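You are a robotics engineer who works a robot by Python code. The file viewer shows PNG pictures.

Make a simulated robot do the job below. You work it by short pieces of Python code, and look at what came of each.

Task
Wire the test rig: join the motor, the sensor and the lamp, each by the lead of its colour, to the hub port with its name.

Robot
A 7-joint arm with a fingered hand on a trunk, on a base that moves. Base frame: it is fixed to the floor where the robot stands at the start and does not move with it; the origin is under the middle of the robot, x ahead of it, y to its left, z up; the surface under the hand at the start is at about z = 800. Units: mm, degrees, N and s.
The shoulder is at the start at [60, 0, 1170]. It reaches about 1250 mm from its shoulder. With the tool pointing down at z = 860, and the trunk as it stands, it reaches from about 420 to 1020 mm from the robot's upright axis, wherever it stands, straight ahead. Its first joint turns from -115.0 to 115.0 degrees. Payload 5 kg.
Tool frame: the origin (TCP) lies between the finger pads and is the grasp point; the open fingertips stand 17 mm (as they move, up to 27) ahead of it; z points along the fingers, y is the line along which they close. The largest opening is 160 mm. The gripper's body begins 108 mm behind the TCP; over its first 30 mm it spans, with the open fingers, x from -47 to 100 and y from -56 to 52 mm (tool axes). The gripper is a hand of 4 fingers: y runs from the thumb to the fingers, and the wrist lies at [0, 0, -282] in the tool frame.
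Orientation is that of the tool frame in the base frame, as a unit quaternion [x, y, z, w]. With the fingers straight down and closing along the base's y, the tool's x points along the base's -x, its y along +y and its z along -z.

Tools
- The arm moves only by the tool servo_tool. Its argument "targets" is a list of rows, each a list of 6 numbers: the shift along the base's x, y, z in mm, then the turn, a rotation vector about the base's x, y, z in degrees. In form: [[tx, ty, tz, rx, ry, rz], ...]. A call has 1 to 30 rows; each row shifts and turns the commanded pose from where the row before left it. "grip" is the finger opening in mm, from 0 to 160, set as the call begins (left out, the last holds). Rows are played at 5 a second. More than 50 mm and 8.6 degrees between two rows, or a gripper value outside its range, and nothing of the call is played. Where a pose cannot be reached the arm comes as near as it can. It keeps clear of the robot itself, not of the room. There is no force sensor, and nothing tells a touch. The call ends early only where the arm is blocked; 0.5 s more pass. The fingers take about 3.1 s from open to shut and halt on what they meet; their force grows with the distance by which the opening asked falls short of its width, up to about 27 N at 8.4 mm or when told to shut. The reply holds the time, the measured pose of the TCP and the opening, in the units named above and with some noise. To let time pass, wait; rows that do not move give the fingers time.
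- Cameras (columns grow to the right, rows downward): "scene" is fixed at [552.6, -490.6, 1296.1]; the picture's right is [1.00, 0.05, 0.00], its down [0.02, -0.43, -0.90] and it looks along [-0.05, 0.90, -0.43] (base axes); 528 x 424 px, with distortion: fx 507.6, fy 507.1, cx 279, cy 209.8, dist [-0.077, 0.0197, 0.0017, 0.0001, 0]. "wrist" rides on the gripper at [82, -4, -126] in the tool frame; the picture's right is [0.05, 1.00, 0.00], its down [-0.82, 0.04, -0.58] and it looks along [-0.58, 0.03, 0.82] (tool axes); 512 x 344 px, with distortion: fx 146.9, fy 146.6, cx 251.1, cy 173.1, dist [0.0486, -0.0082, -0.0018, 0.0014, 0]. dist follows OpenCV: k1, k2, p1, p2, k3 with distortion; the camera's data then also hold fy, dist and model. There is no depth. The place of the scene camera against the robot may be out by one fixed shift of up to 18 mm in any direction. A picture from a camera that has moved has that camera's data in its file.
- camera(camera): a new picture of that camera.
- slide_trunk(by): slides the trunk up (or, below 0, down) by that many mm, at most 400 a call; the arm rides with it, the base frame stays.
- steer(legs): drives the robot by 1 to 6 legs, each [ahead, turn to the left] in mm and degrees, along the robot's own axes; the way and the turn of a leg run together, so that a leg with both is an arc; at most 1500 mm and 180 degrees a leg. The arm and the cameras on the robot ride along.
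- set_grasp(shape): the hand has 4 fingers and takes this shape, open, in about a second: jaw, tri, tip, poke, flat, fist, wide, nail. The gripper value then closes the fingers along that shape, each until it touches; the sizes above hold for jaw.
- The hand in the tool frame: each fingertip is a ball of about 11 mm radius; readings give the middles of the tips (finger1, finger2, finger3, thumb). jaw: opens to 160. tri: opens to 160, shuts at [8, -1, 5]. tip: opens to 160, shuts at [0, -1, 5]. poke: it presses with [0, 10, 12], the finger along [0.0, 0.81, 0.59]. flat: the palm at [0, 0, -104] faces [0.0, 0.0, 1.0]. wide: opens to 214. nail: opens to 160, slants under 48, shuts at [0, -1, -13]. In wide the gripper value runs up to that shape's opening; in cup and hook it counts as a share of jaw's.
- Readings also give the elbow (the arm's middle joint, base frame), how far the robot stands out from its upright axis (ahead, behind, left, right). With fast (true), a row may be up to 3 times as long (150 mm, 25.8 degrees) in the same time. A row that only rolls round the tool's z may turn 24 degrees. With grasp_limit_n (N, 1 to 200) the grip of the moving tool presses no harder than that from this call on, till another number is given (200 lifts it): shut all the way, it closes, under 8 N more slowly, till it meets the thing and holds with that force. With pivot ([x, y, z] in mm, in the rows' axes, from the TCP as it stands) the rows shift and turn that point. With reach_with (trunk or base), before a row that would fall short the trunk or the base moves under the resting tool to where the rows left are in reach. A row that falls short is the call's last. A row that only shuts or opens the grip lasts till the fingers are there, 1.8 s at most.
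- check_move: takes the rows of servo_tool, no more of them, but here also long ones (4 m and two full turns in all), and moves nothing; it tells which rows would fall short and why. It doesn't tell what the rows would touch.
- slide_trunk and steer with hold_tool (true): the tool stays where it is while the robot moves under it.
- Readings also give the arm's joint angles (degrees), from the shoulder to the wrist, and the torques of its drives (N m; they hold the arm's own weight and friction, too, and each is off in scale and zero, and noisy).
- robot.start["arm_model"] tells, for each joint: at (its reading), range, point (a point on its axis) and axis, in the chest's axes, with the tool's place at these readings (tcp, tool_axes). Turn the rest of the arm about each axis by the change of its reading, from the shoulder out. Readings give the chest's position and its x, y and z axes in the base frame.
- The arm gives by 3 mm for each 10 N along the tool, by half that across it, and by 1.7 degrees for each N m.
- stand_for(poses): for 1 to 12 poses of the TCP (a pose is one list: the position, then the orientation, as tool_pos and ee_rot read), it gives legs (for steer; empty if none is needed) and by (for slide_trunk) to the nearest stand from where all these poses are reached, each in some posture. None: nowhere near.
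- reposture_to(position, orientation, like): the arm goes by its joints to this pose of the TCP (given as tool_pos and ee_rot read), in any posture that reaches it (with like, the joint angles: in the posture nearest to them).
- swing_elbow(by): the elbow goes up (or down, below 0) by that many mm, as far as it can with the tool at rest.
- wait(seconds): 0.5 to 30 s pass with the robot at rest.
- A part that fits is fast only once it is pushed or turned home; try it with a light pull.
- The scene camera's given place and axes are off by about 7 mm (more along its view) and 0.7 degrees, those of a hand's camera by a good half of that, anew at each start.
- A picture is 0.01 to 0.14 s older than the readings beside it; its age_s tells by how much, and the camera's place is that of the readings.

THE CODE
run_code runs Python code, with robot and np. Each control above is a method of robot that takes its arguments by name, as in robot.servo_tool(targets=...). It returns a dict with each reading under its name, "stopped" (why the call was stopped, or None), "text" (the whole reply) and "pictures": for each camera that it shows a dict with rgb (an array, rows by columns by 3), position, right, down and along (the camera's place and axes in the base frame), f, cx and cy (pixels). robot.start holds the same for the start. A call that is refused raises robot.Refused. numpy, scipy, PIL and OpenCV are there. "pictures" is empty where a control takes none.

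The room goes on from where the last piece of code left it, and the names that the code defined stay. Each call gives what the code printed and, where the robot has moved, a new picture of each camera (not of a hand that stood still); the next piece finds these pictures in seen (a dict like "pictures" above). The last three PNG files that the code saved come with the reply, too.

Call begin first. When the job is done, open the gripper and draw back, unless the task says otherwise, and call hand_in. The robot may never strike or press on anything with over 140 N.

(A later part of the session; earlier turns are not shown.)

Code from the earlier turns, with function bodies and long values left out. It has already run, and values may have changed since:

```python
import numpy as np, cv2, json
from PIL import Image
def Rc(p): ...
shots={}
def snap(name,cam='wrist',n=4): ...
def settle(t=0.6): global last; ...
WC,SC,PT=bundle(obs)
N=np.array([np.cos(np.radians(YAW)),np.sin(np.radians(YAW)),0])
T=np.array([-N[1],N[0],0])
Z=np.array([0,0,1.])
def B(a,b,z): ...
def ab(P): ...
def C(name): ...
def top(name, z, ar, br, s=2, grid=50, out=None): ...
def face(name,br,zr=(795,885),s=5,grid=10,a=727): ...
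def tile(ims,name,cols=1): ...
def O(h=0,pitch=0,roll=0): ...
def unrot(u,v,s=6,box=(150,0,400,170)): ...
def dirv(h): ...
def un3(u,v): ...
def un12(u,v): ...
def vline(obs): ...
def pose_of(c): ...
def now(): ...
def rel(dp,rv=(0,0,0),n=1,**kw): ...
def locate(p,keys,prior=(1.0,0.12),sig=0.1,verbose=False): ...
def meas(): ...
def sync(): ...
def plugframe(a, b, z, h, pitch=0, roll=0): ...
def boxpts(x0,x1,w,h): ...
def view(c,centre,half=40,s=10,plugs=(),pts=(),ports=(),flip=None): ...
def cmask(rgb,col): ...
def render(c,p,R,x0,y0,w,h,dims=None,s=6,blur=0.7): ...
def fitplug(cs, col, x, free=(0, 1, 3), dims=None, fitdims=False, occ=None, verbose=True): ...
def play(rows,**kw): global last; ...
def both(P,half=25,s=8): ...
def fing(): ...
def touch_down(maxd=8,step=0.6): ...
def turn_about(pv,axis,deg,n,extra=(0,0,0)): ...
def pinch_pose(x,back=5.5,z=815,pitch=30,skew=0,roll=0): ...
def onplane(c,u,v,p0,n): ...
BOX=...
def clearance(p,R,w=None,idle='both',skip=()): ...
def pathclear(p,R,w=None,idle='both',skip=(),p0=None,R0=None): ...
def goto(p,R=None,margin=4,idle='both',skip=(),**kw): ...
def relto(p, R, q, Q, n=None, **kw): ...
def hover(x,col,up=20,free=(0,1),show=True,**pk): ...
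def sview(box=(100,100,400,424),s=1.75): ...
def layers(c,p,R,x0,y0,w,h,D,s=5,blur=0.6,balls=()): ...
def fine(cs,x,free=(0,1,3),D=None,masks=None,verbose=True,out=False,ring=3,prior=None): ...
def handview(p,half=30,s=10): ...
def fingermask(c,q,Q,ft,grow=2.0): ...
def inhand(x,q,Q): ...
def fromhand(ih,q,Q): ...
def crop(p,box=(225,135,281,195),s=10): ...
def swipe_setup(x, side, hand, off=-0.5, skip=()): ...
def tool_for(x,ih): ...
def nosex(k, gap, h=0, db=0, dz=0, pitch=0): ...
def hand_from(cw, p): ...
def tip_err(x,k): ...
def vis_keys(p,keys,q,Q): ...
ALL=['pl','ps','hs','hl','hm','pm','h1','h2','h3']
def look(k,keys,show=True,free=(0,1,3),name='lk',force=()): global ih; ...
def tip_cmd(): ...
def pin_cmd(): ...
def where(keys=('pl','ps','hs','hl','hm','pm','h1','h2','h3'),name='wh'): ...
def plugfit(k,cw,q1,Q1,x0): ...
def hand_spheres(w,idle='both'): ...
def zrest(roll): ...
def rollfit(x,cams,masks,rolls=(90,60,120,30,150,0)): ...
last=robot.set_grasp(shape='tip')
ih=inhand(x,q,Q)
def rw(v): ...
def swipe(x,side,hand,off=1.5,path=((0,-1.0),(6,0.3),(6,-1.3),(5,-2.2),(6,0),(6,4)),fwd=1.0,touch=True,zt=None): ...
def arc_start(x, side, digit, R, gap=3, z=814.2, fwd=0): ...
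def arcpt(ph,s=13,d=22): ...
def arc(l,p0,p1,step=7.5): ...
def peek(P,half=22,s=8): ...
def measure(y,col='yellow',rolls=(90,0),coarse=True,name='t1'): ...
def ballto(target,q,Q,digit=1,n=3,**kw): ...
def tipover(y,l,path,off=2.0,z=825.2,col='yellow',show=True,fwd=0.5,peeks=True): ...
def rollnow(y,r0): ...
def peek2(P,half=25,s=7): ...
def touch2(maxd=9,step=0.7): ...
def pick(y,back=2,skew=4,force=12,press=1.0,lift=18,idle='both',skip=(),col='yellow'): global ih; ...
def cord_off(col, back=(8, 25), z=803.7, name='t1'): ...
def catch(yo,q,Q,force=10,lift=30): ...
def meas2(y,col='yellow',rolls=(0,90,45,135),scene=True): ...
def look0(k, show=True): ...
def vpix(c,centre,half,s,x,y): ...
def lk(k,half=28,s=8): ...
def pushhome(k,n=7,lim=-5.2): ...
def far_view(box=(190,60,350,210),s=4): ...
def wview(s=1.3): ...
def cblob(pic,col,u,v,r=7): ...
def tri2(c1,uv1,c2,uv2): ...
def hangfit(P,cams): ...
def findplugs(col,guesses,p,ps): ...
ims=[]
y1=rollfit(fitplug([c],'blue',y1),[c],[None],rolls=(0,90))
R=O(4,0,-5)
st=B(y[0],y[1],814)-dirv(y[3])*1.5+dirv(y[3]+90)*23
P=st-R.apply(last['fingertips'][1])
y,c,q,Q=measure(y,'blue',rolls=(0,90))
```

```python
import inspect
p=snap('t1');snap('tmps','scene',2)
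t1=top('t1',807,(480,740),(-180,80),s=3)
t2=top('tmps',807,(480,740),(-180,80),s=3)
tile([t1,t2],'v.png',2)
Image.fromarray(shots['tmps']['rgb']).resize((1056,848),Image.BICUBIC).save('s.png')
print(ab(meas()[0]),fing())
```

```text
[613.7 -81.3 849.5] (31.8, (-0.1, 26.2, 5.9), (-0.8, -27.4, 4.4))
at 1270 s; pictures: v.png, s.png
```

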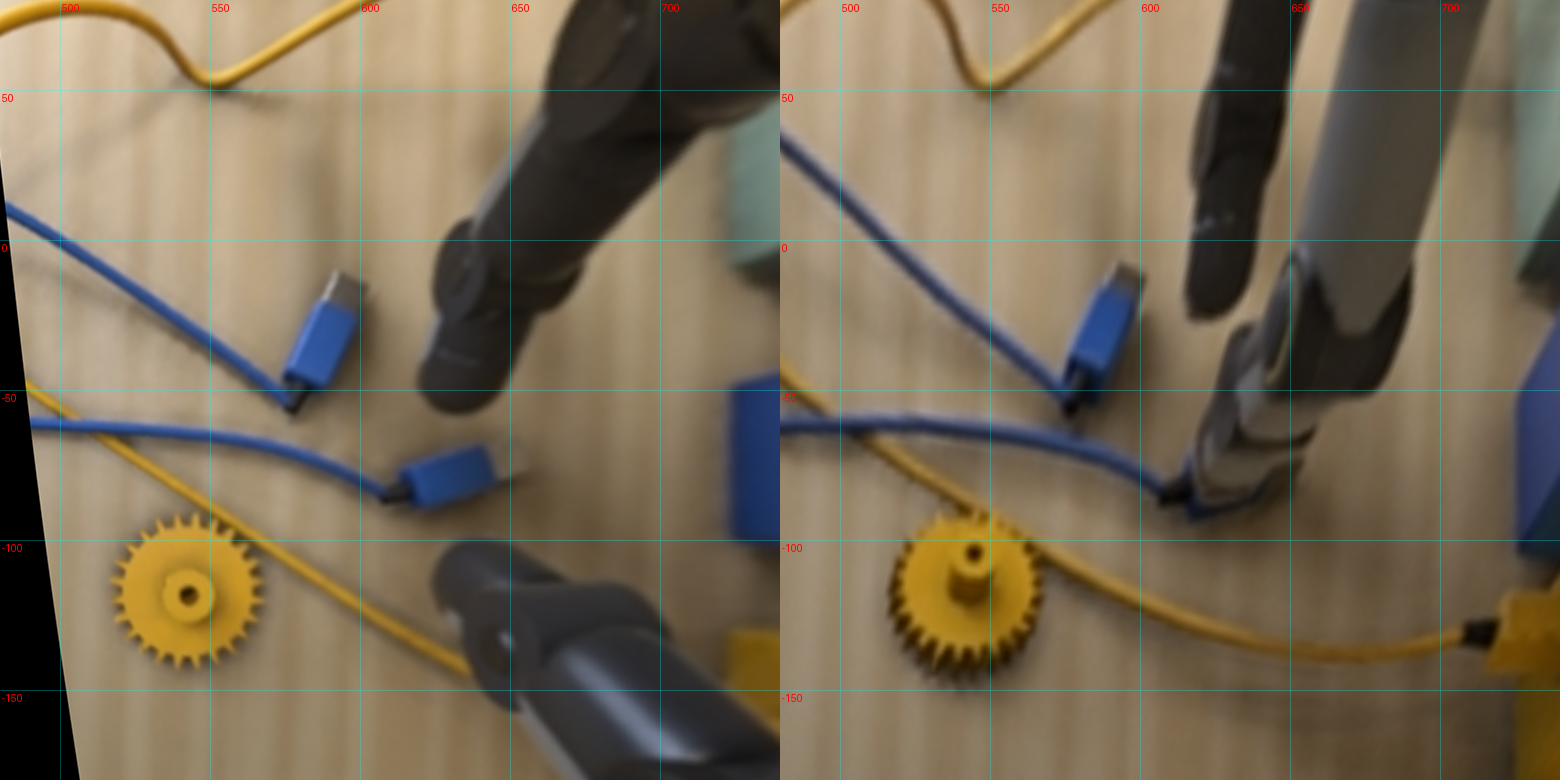

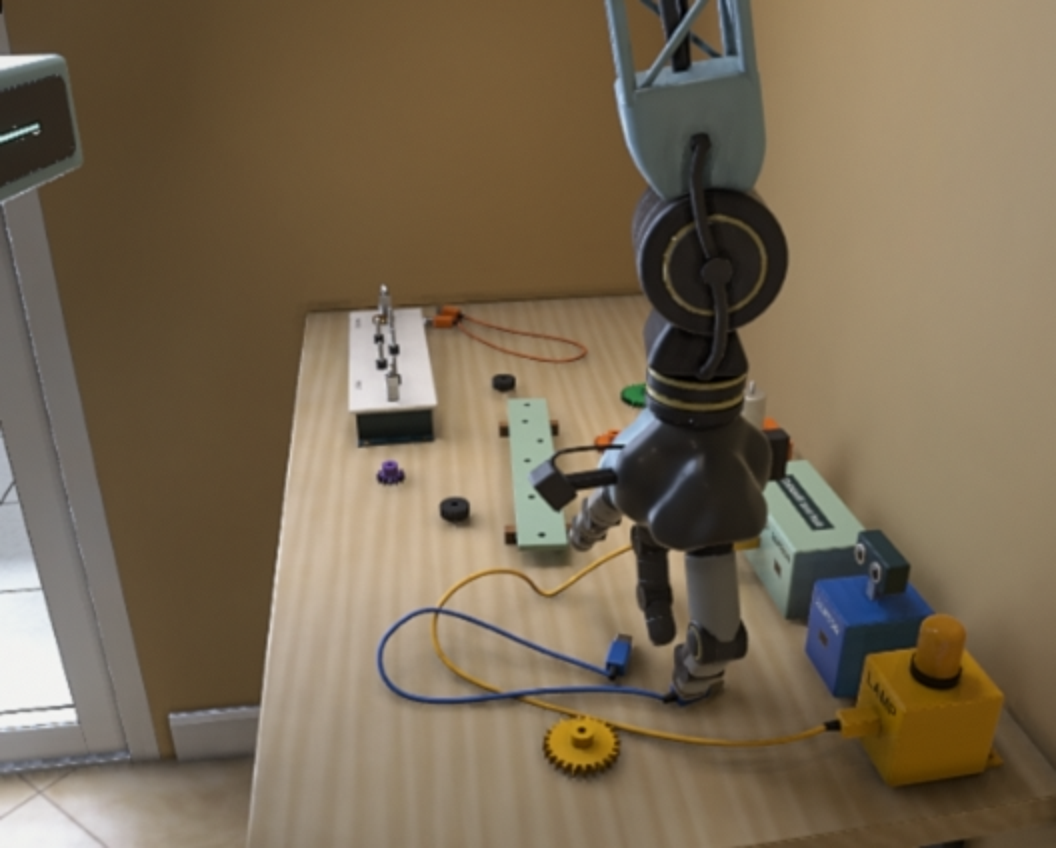

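```python
print(last['fingertips'])
y=np.array([627.7,-79.3,807.3,19.6,0,0.])
for sk in (0,4):
    P,R=pinch_pose(y,back=5.5,z=814,pitch=0,skew=sk)
    print(ab(P),[ab(P+R.apply(f)) for f in last['fingertips']])
print(BOX)
```

```text
[[30.6, 125.5, -14.7], [-0.1, 26.2, 5.9], [-29.4, 125.2, -15.0], [-0.8, -27.4, 4.4]]
[622.4 -80.7 819. ] [array([551.4,  27.3, 833.7]), array([613.7, -56. , 813.1]), array([608. ,  47.1, 834. ]), array([ 632.3, -106.2,  814.6])]
[622.3 -80.7 819. ] [array([544. ,  22.1, 833.7]), array([611.9, -56.6, 813.1]), array([599.1,  45.8, 834. ]), array([ 634. , -105.5,  814.6])]
{'motor': (727, 797, 163, 218, 867), 'mcyl': (746, 778, 175, 207, 918), 'hub': (727, 797, -7, 130, 867), 'sensor': (727, 797, -101, -47, 867), 'shead': (748, 780, -99, -49, 915), 'lamp': (727, 797, -186, -131, 867), 'dome': (744, 780, -177, -141, 918), 'wallA': (843, 2000, -2000, 2000, 3000), 'wallB': (-1000, 2000, 772, 2000, 3000), 'plate': (390, 486, 340, 659, 843), 'posts': (418, 455, 365, 645, 900), 'board': (530, 612, 200, 400, 822), 'table': (330, 843, -215, 772, 801), 'board0': (520, 590, 100, 200, 822), 'p_hl': (692, 727, 53, 69, 842), 'p_pl': (692, 727, -166, -151, 842)}
at 1270 s; pictures: none, as the robot has not moved
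```

```python
x=pick(y,back=5.5,skew=2,force=8,press=1.5,lift=24,col='blue')
```

```text
[(38.3, 'p_pl', 'thumb'), (45.1, 'board0', 'idleO')]
at [623.1 -82.9 838.9] err [ 0.7 -2.2 -0.1] [ 0.3  0.1 -0.1] w 31.8 q [-5.0, 55.8, 1.2, 113.0, -3.8, 11.4, -115.1] t 1271.1
fine [627.8 -80.8 807.3  19.5   0.    0.   25.   15.   12.   12.5  12.    8.    9.5] cost/px 0.28
inhand before [-4.  -2.  15.7]
touch after 5.6 [621.3 -82.1 818.4] (30.2, (-0.1, 26.2, 5.9), (1.2, -27.7, 4.4))
(11.8, (0.1, 14.0, 5.5), (0.8, -20.0, 3.9))
(11.7, (0.1, 14.0, 5.5), (-0.4, -18.4, 4.4))
fine [629.1 -80.9 828.1  19.2   0.    0.   25.   15.   12.   12.5  12.    8.    9.5] cost/px 0.21
inhand [-7.6 -2.6 11.5] skew 2.6
at 1283 s; pictures: scene, wrist, v.png
```

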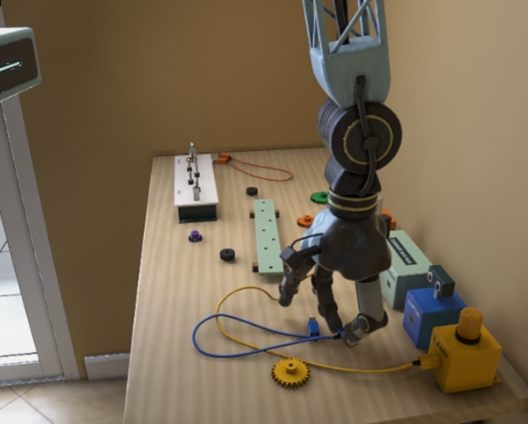

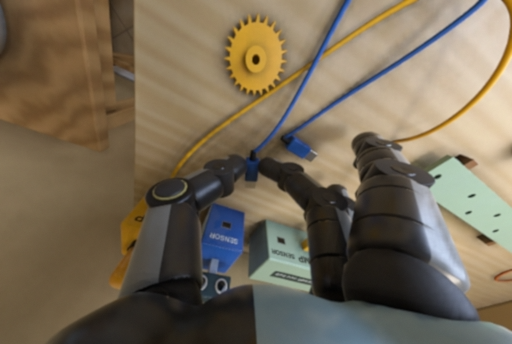

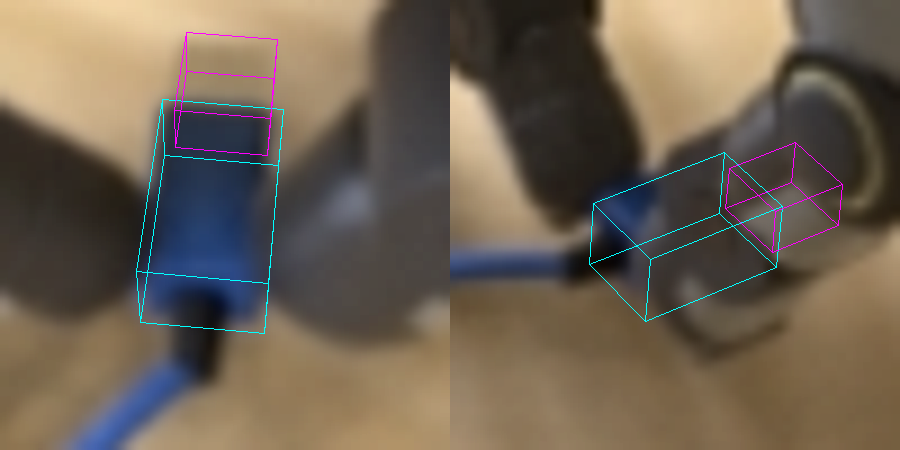

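```python
p=snap('g1',n=4);c=C(p);q,Q=pose_of(p);m=fingermask(c,q,Q,last['fingertips'])
cs=C(snap('tmps','scene',4))
for p0 in (-25,-10,10,25):
    x0=x.copy();x0[4]=p0;x0[0]-=2
    xx=fine([c],x0,free=(0,1,3,4),masks=[m]);print(p0,inhand(xx,q,Q)[0])
tile([view(c,B(*x[:3]),half=25,s=12),view(cs,B(*x[:3]),half=25,s=12)],'v.png',2)
```

```text
fine [629.2 -81.3 828.1  24.7 -27.    0.   25.   15.   12.   12.5  12.    8.    9.5] cost/px 0.10
-25 [-7.6 -3.1 11.5]
fine [629.4 -80.8 828.1  19.4  -7.1   0.   25.   15.   12.   12.5  12.    8.    9.5] cost/px 0.18
-10 [-7.9 -2.7 11.5]
fine [628.5 -81.2 828.1  18.8  11.8   0.   25.   15.   12.   12.5  12.    8.    9.5] cost/px 0.23
10 [-7.  -2.7 11.5]
fine [628.5 -81.2 828.1  18.5  14.7   0.   25.   15.   12.   12.5  12.    8.    9.5] cost/px 0.23
25 [-6.9 -2.7 11.5]
at 1283 s; pictures: v.png
```

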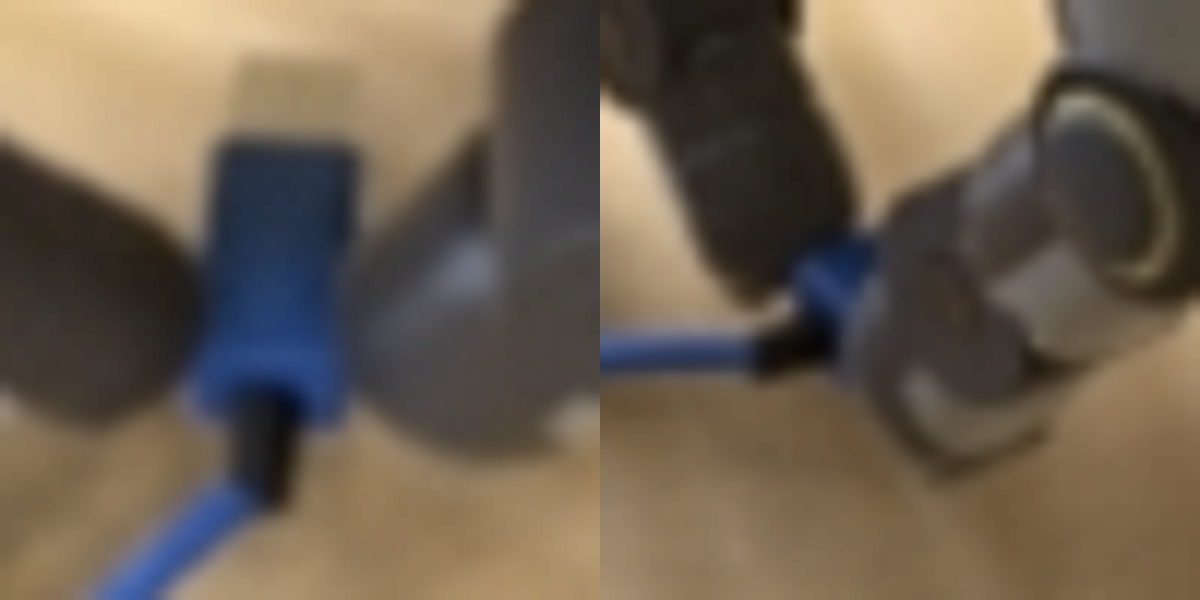

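```python
k='ps'
Pt,Rt=tool_for(nosex(k,12,6),ih);print(ab(Pt),(Rt*O(0).inv()).as_rotvec(degrees=True),clearance(Pt,Rt,idle='in')[:3])
print(ALL)
goto(Pt,Rt,idle='in');settle(0.6)
xa=look(k,ALL)
```

```text
[682.2 -75.2 846.4] [-0.  -0.1  8.6] [(15.4, 'hub', 'idleI'), (18.3, 'p_hl', 'idleI'), (26.2, 'sensor', 'thumb')]
['pl', 'ps', 'hs', 'hl', 'hm', 'pm', 'h1', 'h2', 'h3']
at [681.2 -76.4 846.4] err [-1.  -1.2 -0. ] [-0.2  0.2  0.1] w 11.7 q [-8.4, 57.2, -1.2, 104.8, 3.0, 18.2, -106.8] t 1285.2
['ps'] res 0.01 hand [680.7 -75.6 845.5] read [681.  -77.  845.6] h 8.7 idle [695.7  22.6 840. ] 
  rigid tip [-13.7  -0.3  -1. ] h 6.1  fitted tip [-12.7  -0.5  -1. ] h 5.9 inhand [-8.5 -2.8 11.5] (11.7, (0.1, 14.0, 5.5), (-0.4, -18.4, 4.4)) [0.02, -41.07, -0.19, -5.07, -0.03, 0.11, 0.02]
at 1286 s; pictures: scene, wrist, v.png
```

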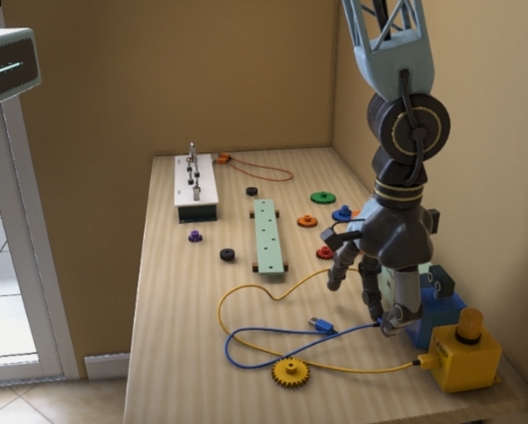

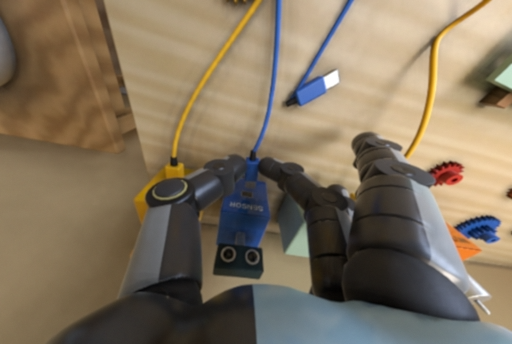

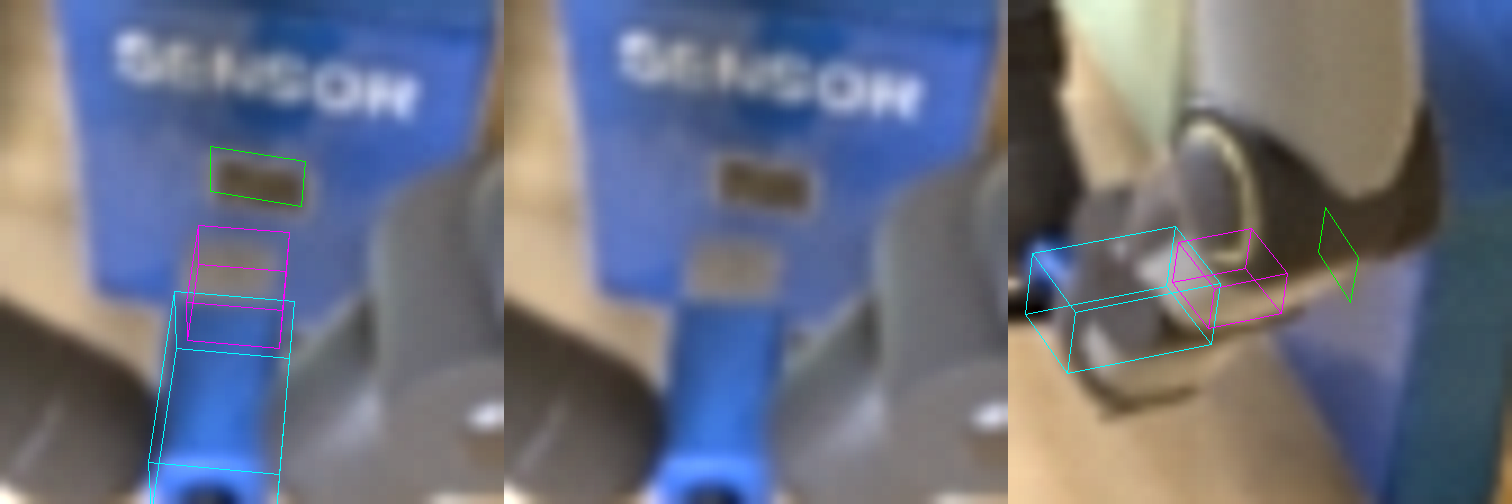

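```python
rel(11*N+0.5*T+0.9*Z,n=3);settle(0.6)
xa=look(k,ALL)
```

```text
['ps'] res 0.01 hand [692.6 -75.2 845.9] read [693.  -74.7 846.3] h 8.8 idle [707.6  23.  840.6] 
  rigid tip [-1.7  0.1 -0.6] h 6.2  fitted tip [-0.7 -0.1 -0.6] h 6.0 inhand [-8.6 -2.8 11.5] (11.7, (0.1, 14.0, 5.5), (-0.4, -18.4, 4.4)) [0.03, -41.6, -0.02, -6.33, 0.0, 0.04, -0.1]
at 1288 s; pictures: scene, wrist, v.png
```

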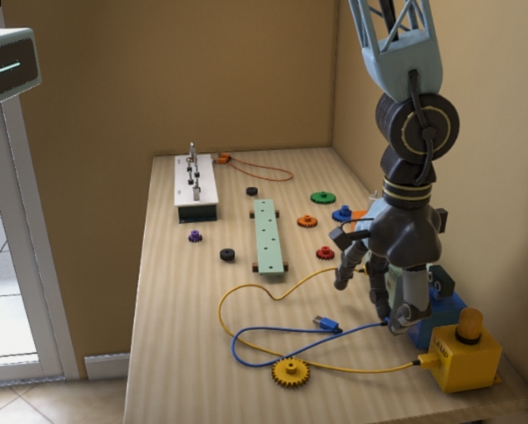

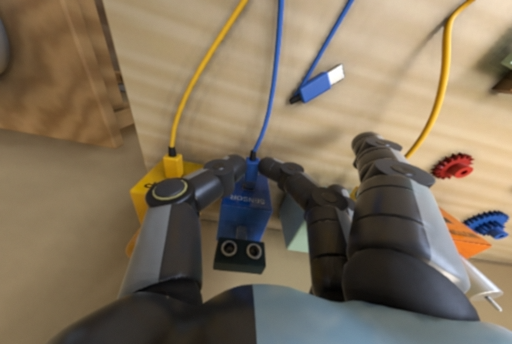

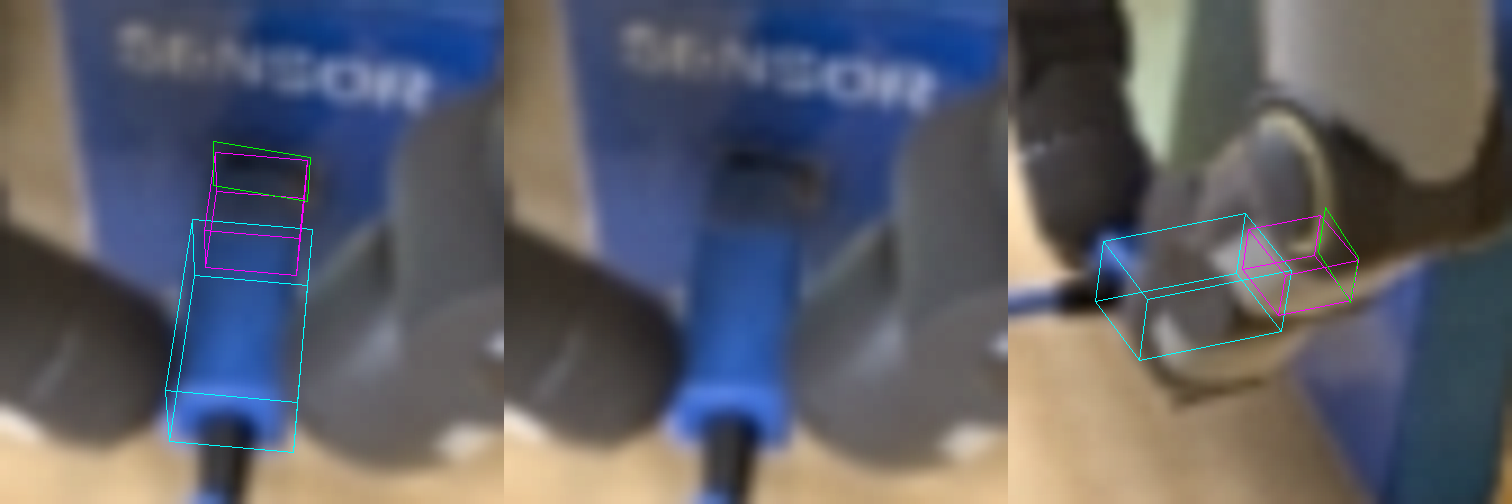

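```python
p=snap('lk',n=6);c=C(p)
def enh(im):
    g=np.array(im).astype(float);lo,hi=np.percentile(g,[0.5,99.5]);return Image.fromarray((np.clip((g-lo)/(hi-lo),0,1)**0.7*255).astype(np.uint8))
tile([enh(view(c,PT[k]-8*N,half=16,s=22)),enh(view(c,PT[k]-8*N,half=16,s=22,plugs=[plugframe(*xa)],ports=[k]))],'v.png',2)
```

```text
at 1288 s; pictures: v.png
```

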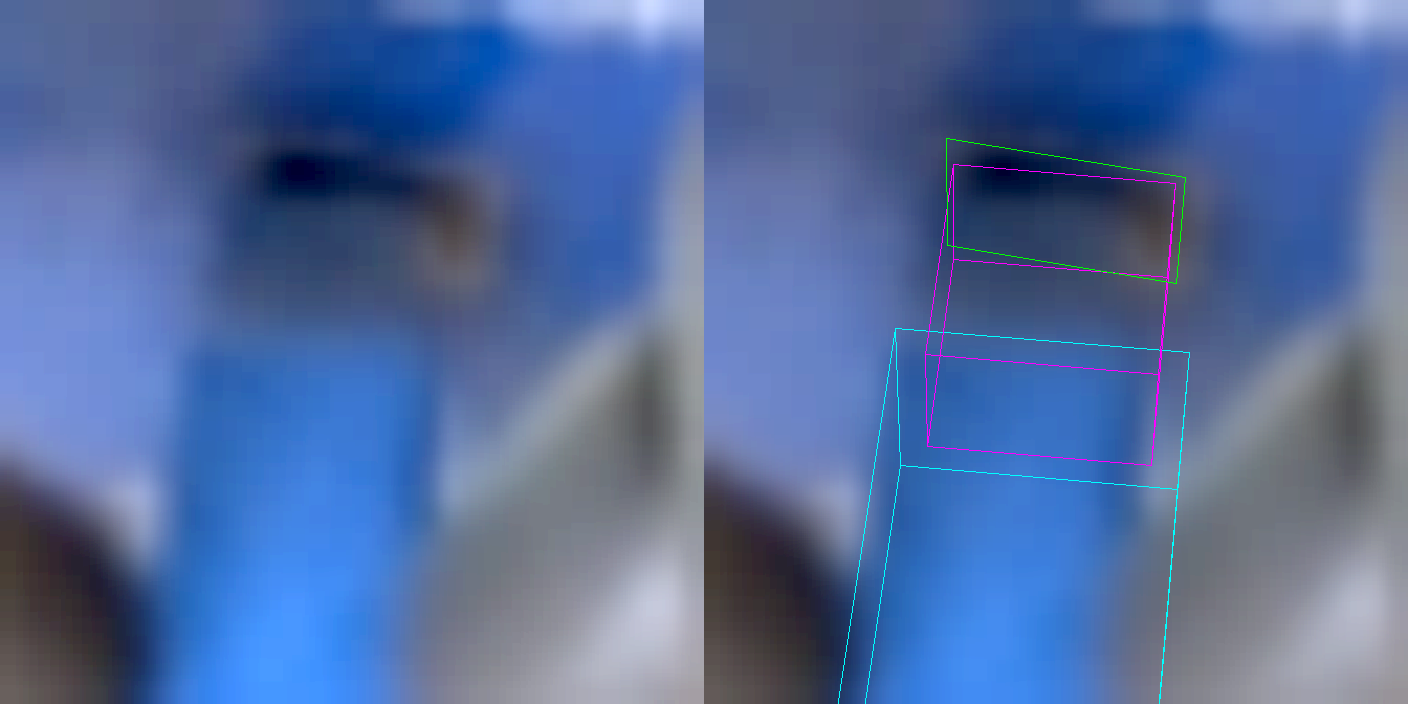

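```python
def close(k,off=8,half=16,s=22,name='lk'):
    p=snap(name,n=6);c=C(p);q,Q=pose_of(p)
    print('read',ab(q),fing(),last['joint torques'])
    return enh(view(c,PT[k]-off*N,half=half,s=s))
im0=close(k)
rel(-1.3*T+0.6*Z,n=2);settle(0.6)
im1=close(k)
tile([im0,im1],'v.png',2)
```

```text
read [693.  -74.7 846.3] (11.7, (0.1, 14.0, 5.5), (-0.4, -18.4, 4.4)) [0.03, -41.6, -0.02, -6.33, 0.0, 0.04, -0.1]
read [693.4 -77.1 846.9] (11.7, (0.1, 14.0, 5.5), (-0.4, -18.4, 4.4)) [0.78, -41.58, -0.58, -6.96, 0.04, 0.03, -0.09]
at 1289 s; pictures: scene, wrist, v.png
```

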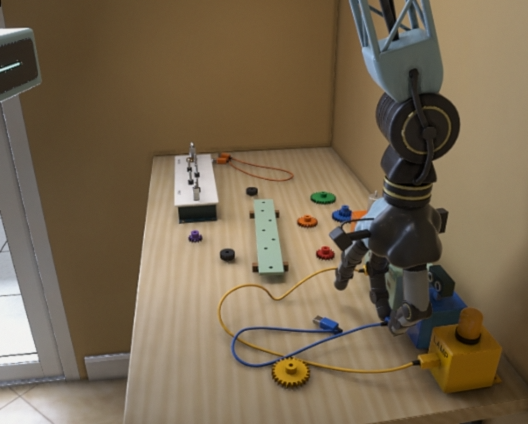

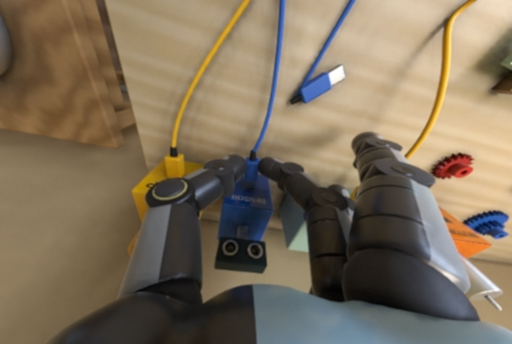

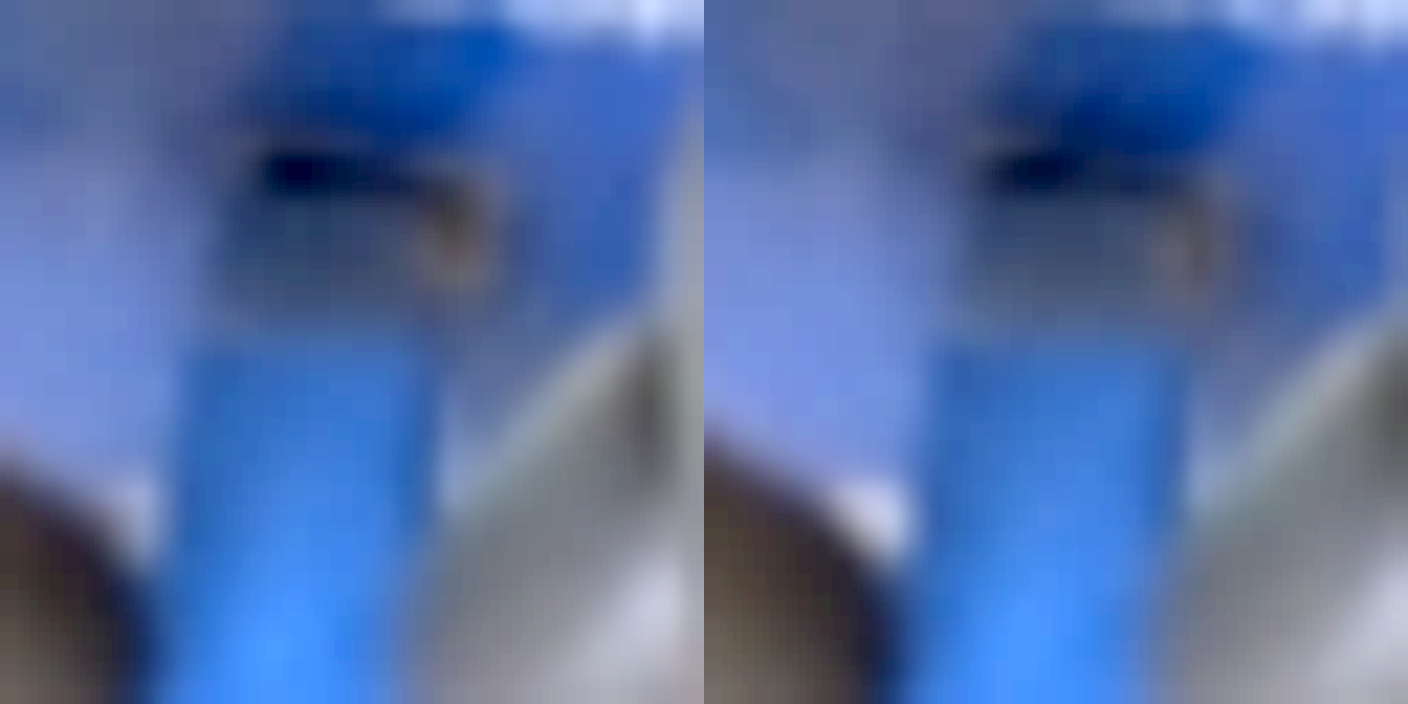

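```python
ims=[]
for i in range(3):
    rel(2*N+(-0.2*T if i==0 else 0),n=2);settle(0.5);ims.append(close(k,half=22,s=12))
    if last['joint torques'][5]<-1.3: break
tile(ims,'v.png',3)
```

```text
read [694.9 -76.1 846.6] (11.7, (0.1, 14.0, 5.5), (-0.4, -18.4, 4.4)) [0.6, -42.41, -1.24, -6.34, 0.03, 0.15, -0.17]
read [697.6 -75.8 847.2] (11.7, (0.1, 14.0, 5.5), (-0.4, -18.4, 4.4)) [0.37, -41.62, -0.37, -7.76, 0.05, -0.58, -0.21]
read [698.1 -76.  846.3] (11.7, (0.1, 14.0, 5.5), (-0.4, -18.4, 4.4)) [0.17, -43.47, -0.57, -7.58, -0.01, -0.9, -0.27]
at 1292 s; pictures: scene, wrist, v.png
```

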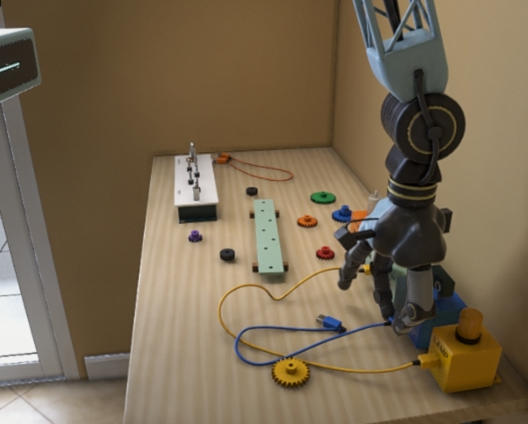

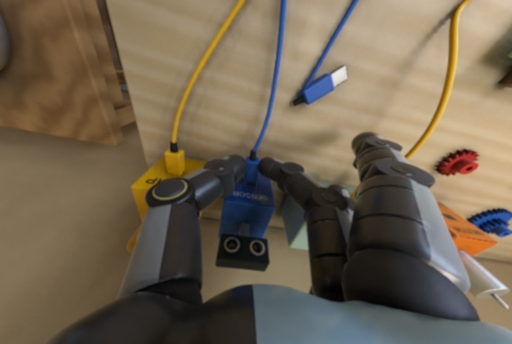

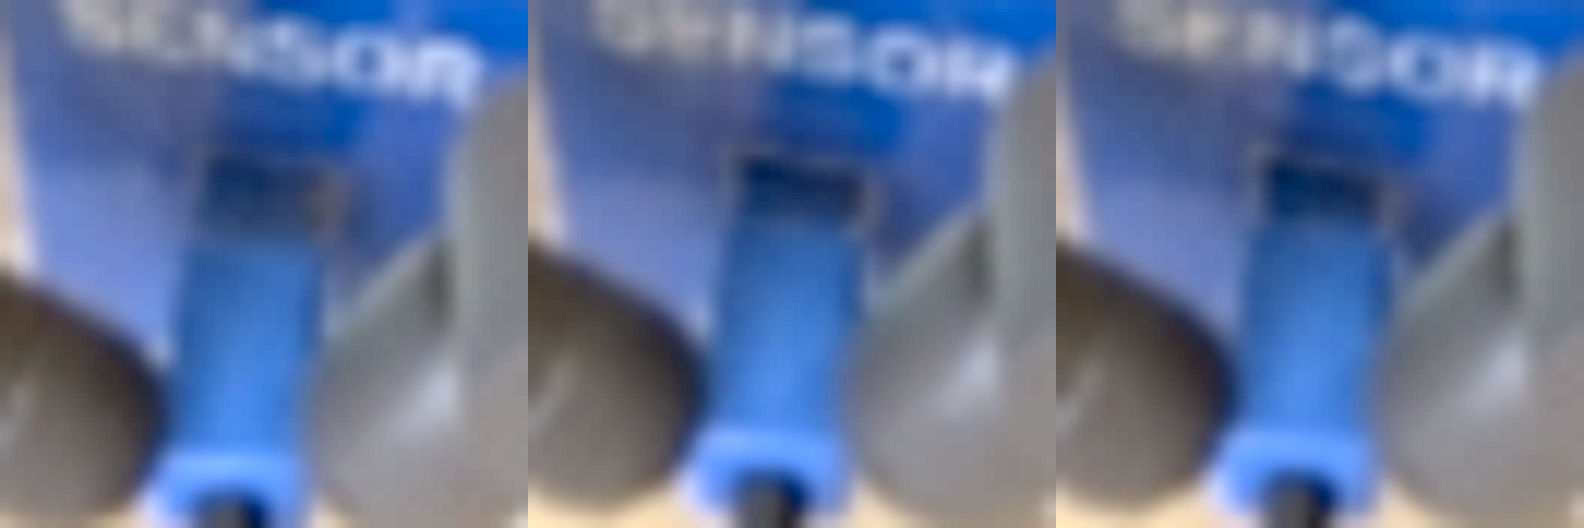

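```python
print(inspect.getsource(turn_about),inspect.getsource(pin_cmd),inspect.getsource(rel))
ims=[]
for i in range(2):
    turn_about(pin_cmd(),Z,2,extra=2.5*N+0.8*T);settle(0.5);ims.append(close(k,half=22,s=12))
    q,Q=meas();print('idle',ab(q+Q.apply(last['fingertips'][2])))
    if last['joint torques'][5]<-2.0: break
tile(ims,'v.png',3)
```

```text
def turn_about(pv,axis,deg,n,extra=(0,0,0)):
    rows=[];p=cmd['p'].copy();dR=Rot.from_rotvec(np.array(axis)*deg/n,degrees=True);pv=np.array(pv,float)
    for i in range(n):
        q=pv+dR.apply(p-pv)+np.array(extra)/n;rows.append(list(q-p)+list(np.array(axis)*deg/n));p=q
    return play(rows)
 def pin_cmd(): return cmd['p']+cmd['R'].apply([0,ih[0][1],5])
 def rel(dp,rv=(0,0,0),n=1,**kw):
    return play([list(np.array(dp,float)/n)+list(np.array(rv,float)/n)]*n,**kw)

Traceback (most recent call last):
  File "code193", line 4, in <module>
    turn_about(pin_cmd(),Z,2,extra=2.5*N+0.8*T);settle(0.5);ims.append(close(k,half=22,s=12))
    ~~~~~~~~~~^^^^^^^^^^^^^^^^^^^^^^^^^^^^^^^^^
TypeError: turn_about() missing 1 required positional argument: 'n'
at 1292 s; pictures: none, as the robot has not moved
```

```python
ims=[]
for i in range(2):
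    turn_about(pin_cmd(),Z,2,2,extra=2.5*N+0.8*T);settle(0.5);ims.append(close(k,half=22,s=12))
    q,Q=meas();print('idle',ab(q+Q.apply(last['fingertips'][2])))
    if last['joint torques'][5]<-2.0: break
tile(ims,'v.png',3)
```

```text
read [699.6 -77.5 847.7] (11.7, (0.1, 14.0, 5.5), (-0.4, -18.4, 4.4)) [-1.03, -43.32, 0.56, -9.49, 0.18, -1.01, 0.04]
idle [712.5  21.5 842.5]
read [702.7 -75.3 847.1] (11.6, (0.1, 14.0, 5.5), (-0.4, -18.4, 4.4)) [-3.28, -44.75, 2.86, -10.92, 0.24, -1.62, -0.32]
idle [710.8  23.1 842.5]
at 1295 s; pictures: scene, wrist, v.png
```

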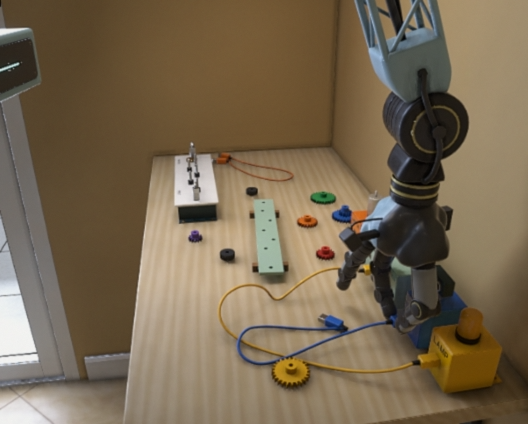

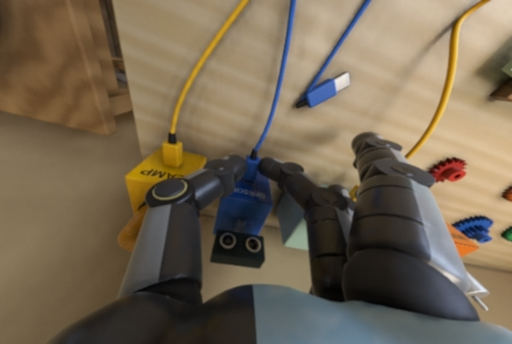

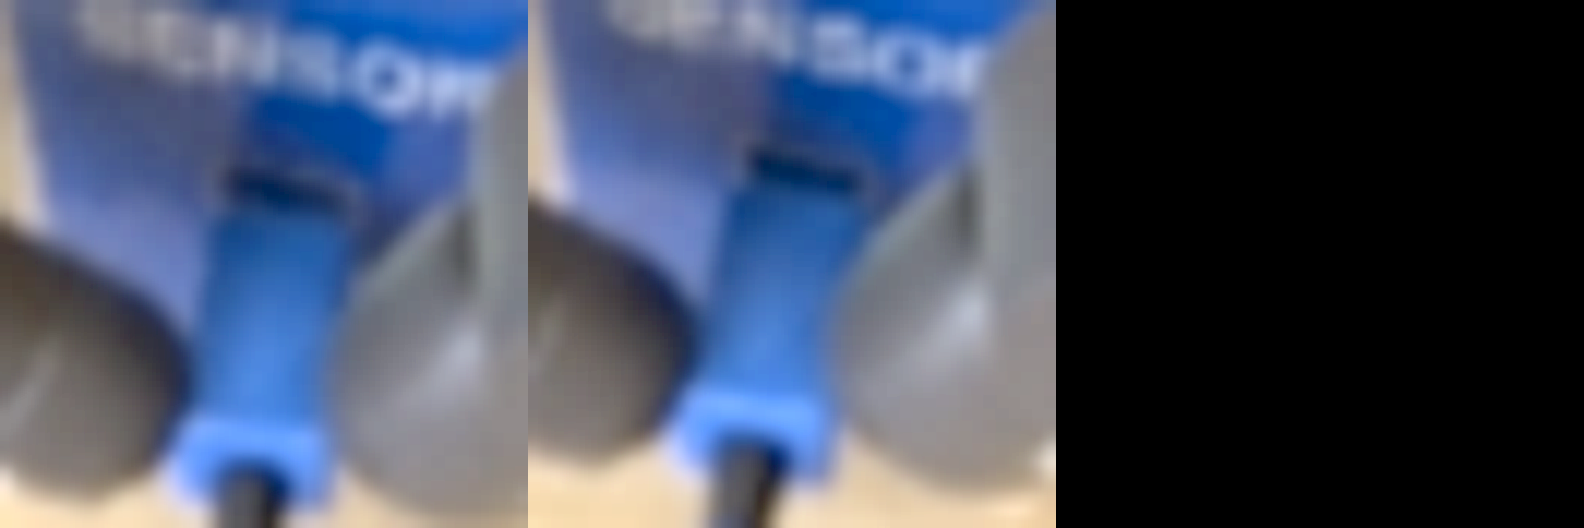

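```python
rel(-1.8*N-0.5*T,n=2);settle(0.5);print(last['joint torques'])
rel([0,0,0],grip=28);settle(1.2)
im0=lk(k,half=30,s=8)
R=O(9);P=B(682.5,ab(PT[k])[1],834.6)-R.apply([0,-1.8,5.2]);print(ab(P),clearance(P,R,idle='in')[:3])
goto(B(ab(P)[0],ab(P)[1],846),R,idle='in');goto(P,R,idle='in');settle(0.6)
im1=lk(k,half=30,s=8)
tile([im0,im1,view(C(snap('tmps','scene',2)),PT[k]-22*N,half=30,s=8,plugs=[plugframe(*nosex(k,-6.5))])],'v.png',3)
```

```text
[-1.09, -43.1, 2.16, -8.88, 0.29, -0.81, -0.23]
read [704.  -76.2 846.5] (27.0, (0.3, 24.1, 7.2), (-0.2, -27.3, 4.5)) [-0.22, -42.1, 0.59, -7.35, 0.16, 0.03, -0.22]
[682.2 -72.3 839.8] [(14.9, 'hub', 'idleI'), (15.2, 'p_hl', 'idleI'), (21.8, 'table', 'thumb')]
at [682.7 -71.3 845.7] err [ 0.5  0.9 -0.3] [0.1 0.2 0.3] w 27.0 q [-8.2, 57.3, -0.6, 104.6, 2.0, 18.2, -106.3] t 1300.2
at [681.1 -72.7 839.6] err [-1.1 -0.5 -0.2] [-0.   0.2 -0.2] w 27.0 q [-8.1, 57.8, -0.6, 104.6, 2.0, 17.8, -106.0] t 1302.6
read [681.4 -72.8 839.8] (27.0, (0.3, 24.1, 7.2), (-0.2, -27.3, 4.5)) [0.11, -40.45, 0.38, -5.03, 0.19, 0.18, -0.07]
at 1303 s; pictures: scene, wrist, v.png
```

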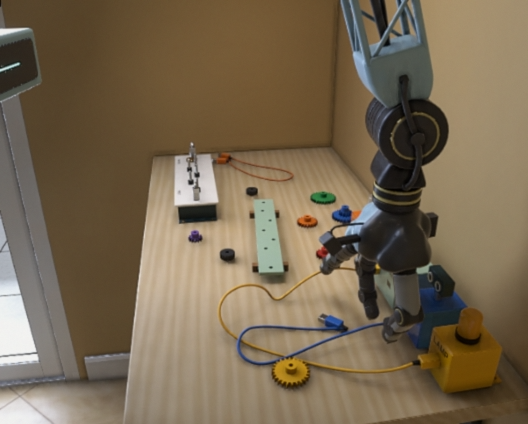

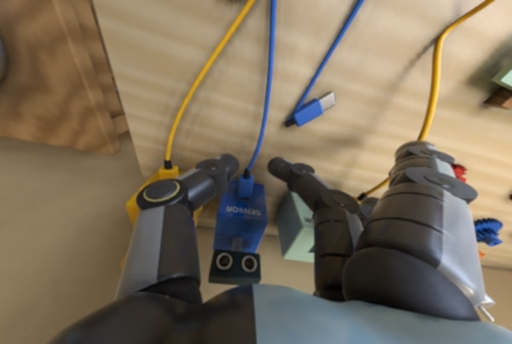

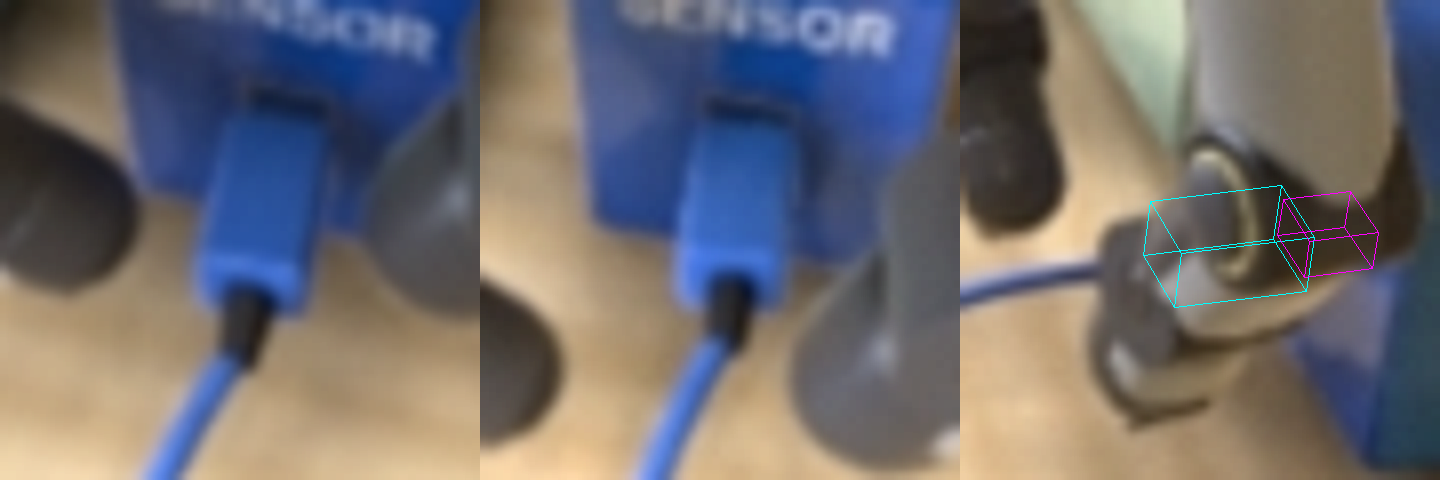

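```python
rel(-2.8*T+1*N,n=2)
rel([0,0,0],grip=0,grasp_limit_n=12);settle(1.4)
im1=lk(k,half=30,s=8)
tile([im1,view(C(snap('tmps','scene',2)),PT[k]-22*N,half=30,s=8,plugs=[plugframe(*nosex(k,-6.5))])],'v.png',3)
```

```text
read [681.7 -76.6 839.5] (0.0, (0.2, 9.3, 7.0), (-0.3, -14.7, 5.0)) [-0.68, -42.12, -0.47, -6.81, -0.09, -0.07, -0.14]
at 1307 s; pictures: scene, wrist, v.png
```

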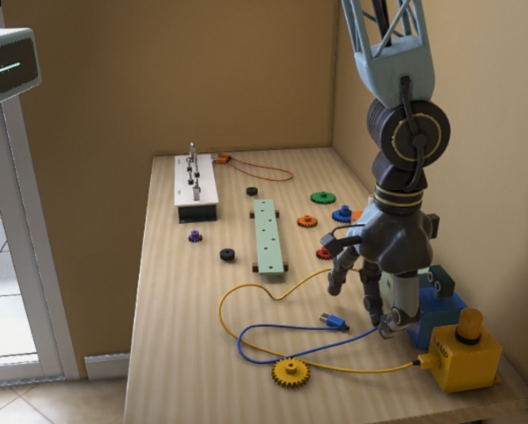

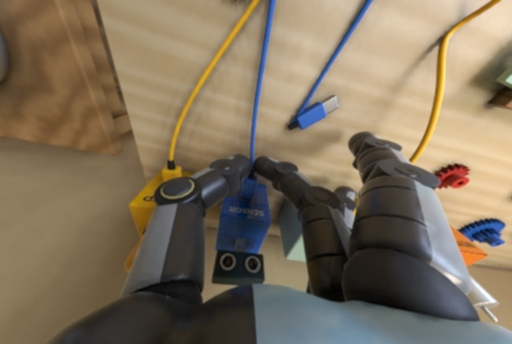

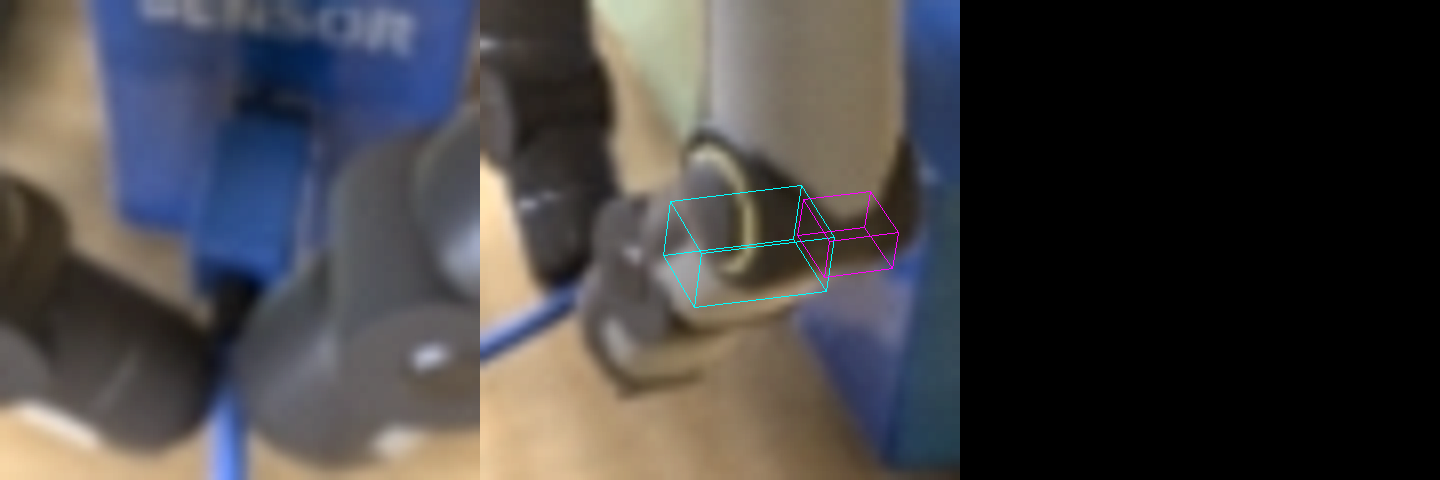

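```python
pushhome(k,n=7,lim=-4.8)
q,Q=meas();print('idle',ab(q+Q.apply(last['fingertips'][2])))
```

```text
read [683.1 -75.9 839.2] (0.0, (0.2, 9.3, 7.0), (-0.2, -13.2, 5.9)) [-2.46, -43.27, 0.25, -9.32, 0.05, -1.36, -0.02]
read [683.6 -77.5 838.1] (0.0, (0.2, 9.3, 7.0), (-0.2, -13.2, 5.9)) [-0.7, -44.69, -0.42, -10.29, -0.06, -2.03, -0.23]
read [684.5 -76.7 839.4] (0.0, (0.2, 9.3, 7.0), (-0.2, -13.2, 5.9)) [-1.47, -46.36, 0.89, -12.63, 0.26, -2.8, -0.29]
read [688.1 -75.9 837.5] (0.0, (-0.1, 9.6, 6.6), (0.3, -13.6, 3.6)) [-0.72, -46.67, -0.37, -11.78, 0.31, -2.59, -0.18]
read [689.8 -74.7 837.5] (0.0, (-0.1, 9.6, 6.6), (0.3, -13.6, 3.6)) [-1.36, -48.02, -0.2, -13.77, 0.16, -3.23, 0.0]
read [690.6 -75.7 836.8] (0.0, (-0.1, 9.6, 6.6), (0.3, -13.6, 3.6)) [-0.79, -50.15, 1.24, -15.88, 0.16, -4.22, -0.2]
read [692.1 -75.8 838.4] (0.0, (-0.1, 9.6, 6.6), (0.3, -13.6, 3.6)) [-1.92, -51.55, 0.21, -18.66, 0.11, -5.06, -0.18]
idle [706.3  30.8 836.3]
at 1316 s; pictures: scene, wrist, v.png
```

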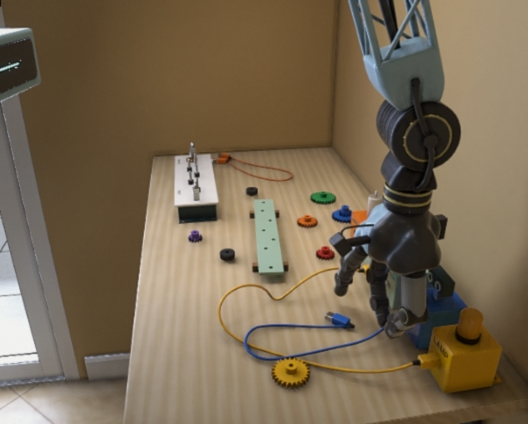

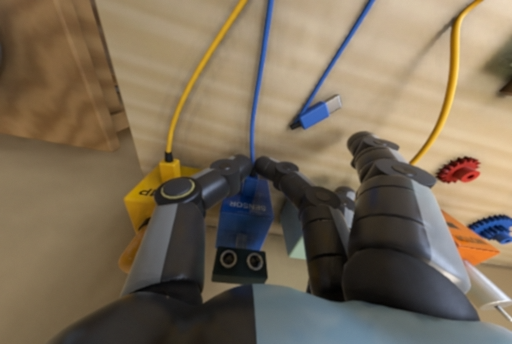

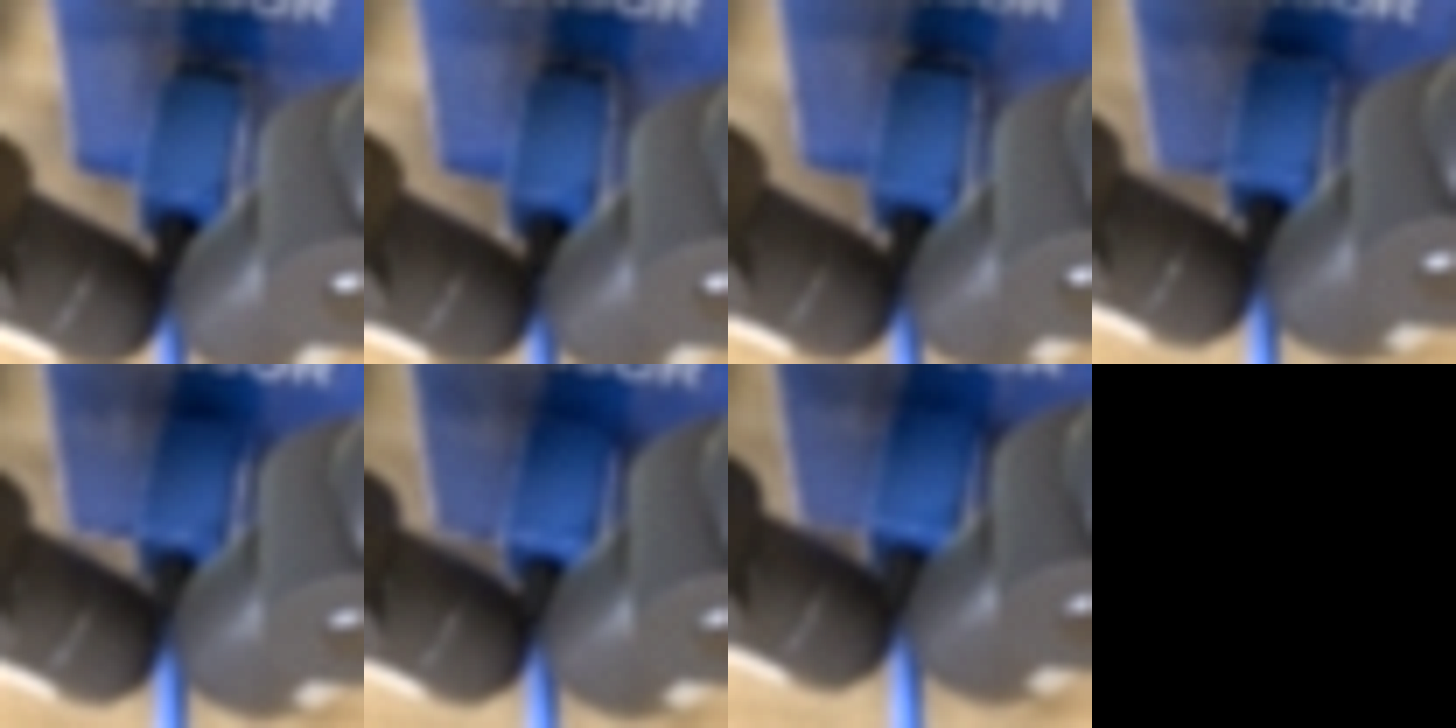

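```python
rel(-9*N,n=3);settle(0.4);rel([0,0,0],grip=30);settle(1.2)
BOX['p_ps']=(692,727,-82,-66,842)
goto(B(665,-74,880),O(9),idle='both',skip=('p_ps',));goto(B(610,-40,880),O(20),idle='both');settle(0.6)
cs=C(snap('tmps','scene',4));cw=C(snap('t1',n=3))
tile([view(cs,PT[k]-15*N,half=28,s=9,plugs=[plugframe(*nosex(k,-12.5))]),view(cs,PT[k]-15*N,half=28,s=9),view(cs,PT['pl']-15*N,half=28,s=9,plugs=[plugframe(*nosex('pl',-12.5))])],'v.png',3)
top('t1',807,(450,740),(-150,100),s=3).save('t.png')
```

```text
STOPPED/SHORT None [7.9 0.7 0.7]
Traceback (most recent call last):
  File "code198", line 1, in <module>
    rel(-9*N,n=3);settle(0.4);rel([0,0,0],grip=30);settle(1.2)
                  ~~~~~~^^^^^
  File "code6", line 4, in settle
    last=robot.wait(seconds=t)
Refused: 0.4 is not a number from 0.5 to 30
at 1316 s; pictures: scene, wrist
```

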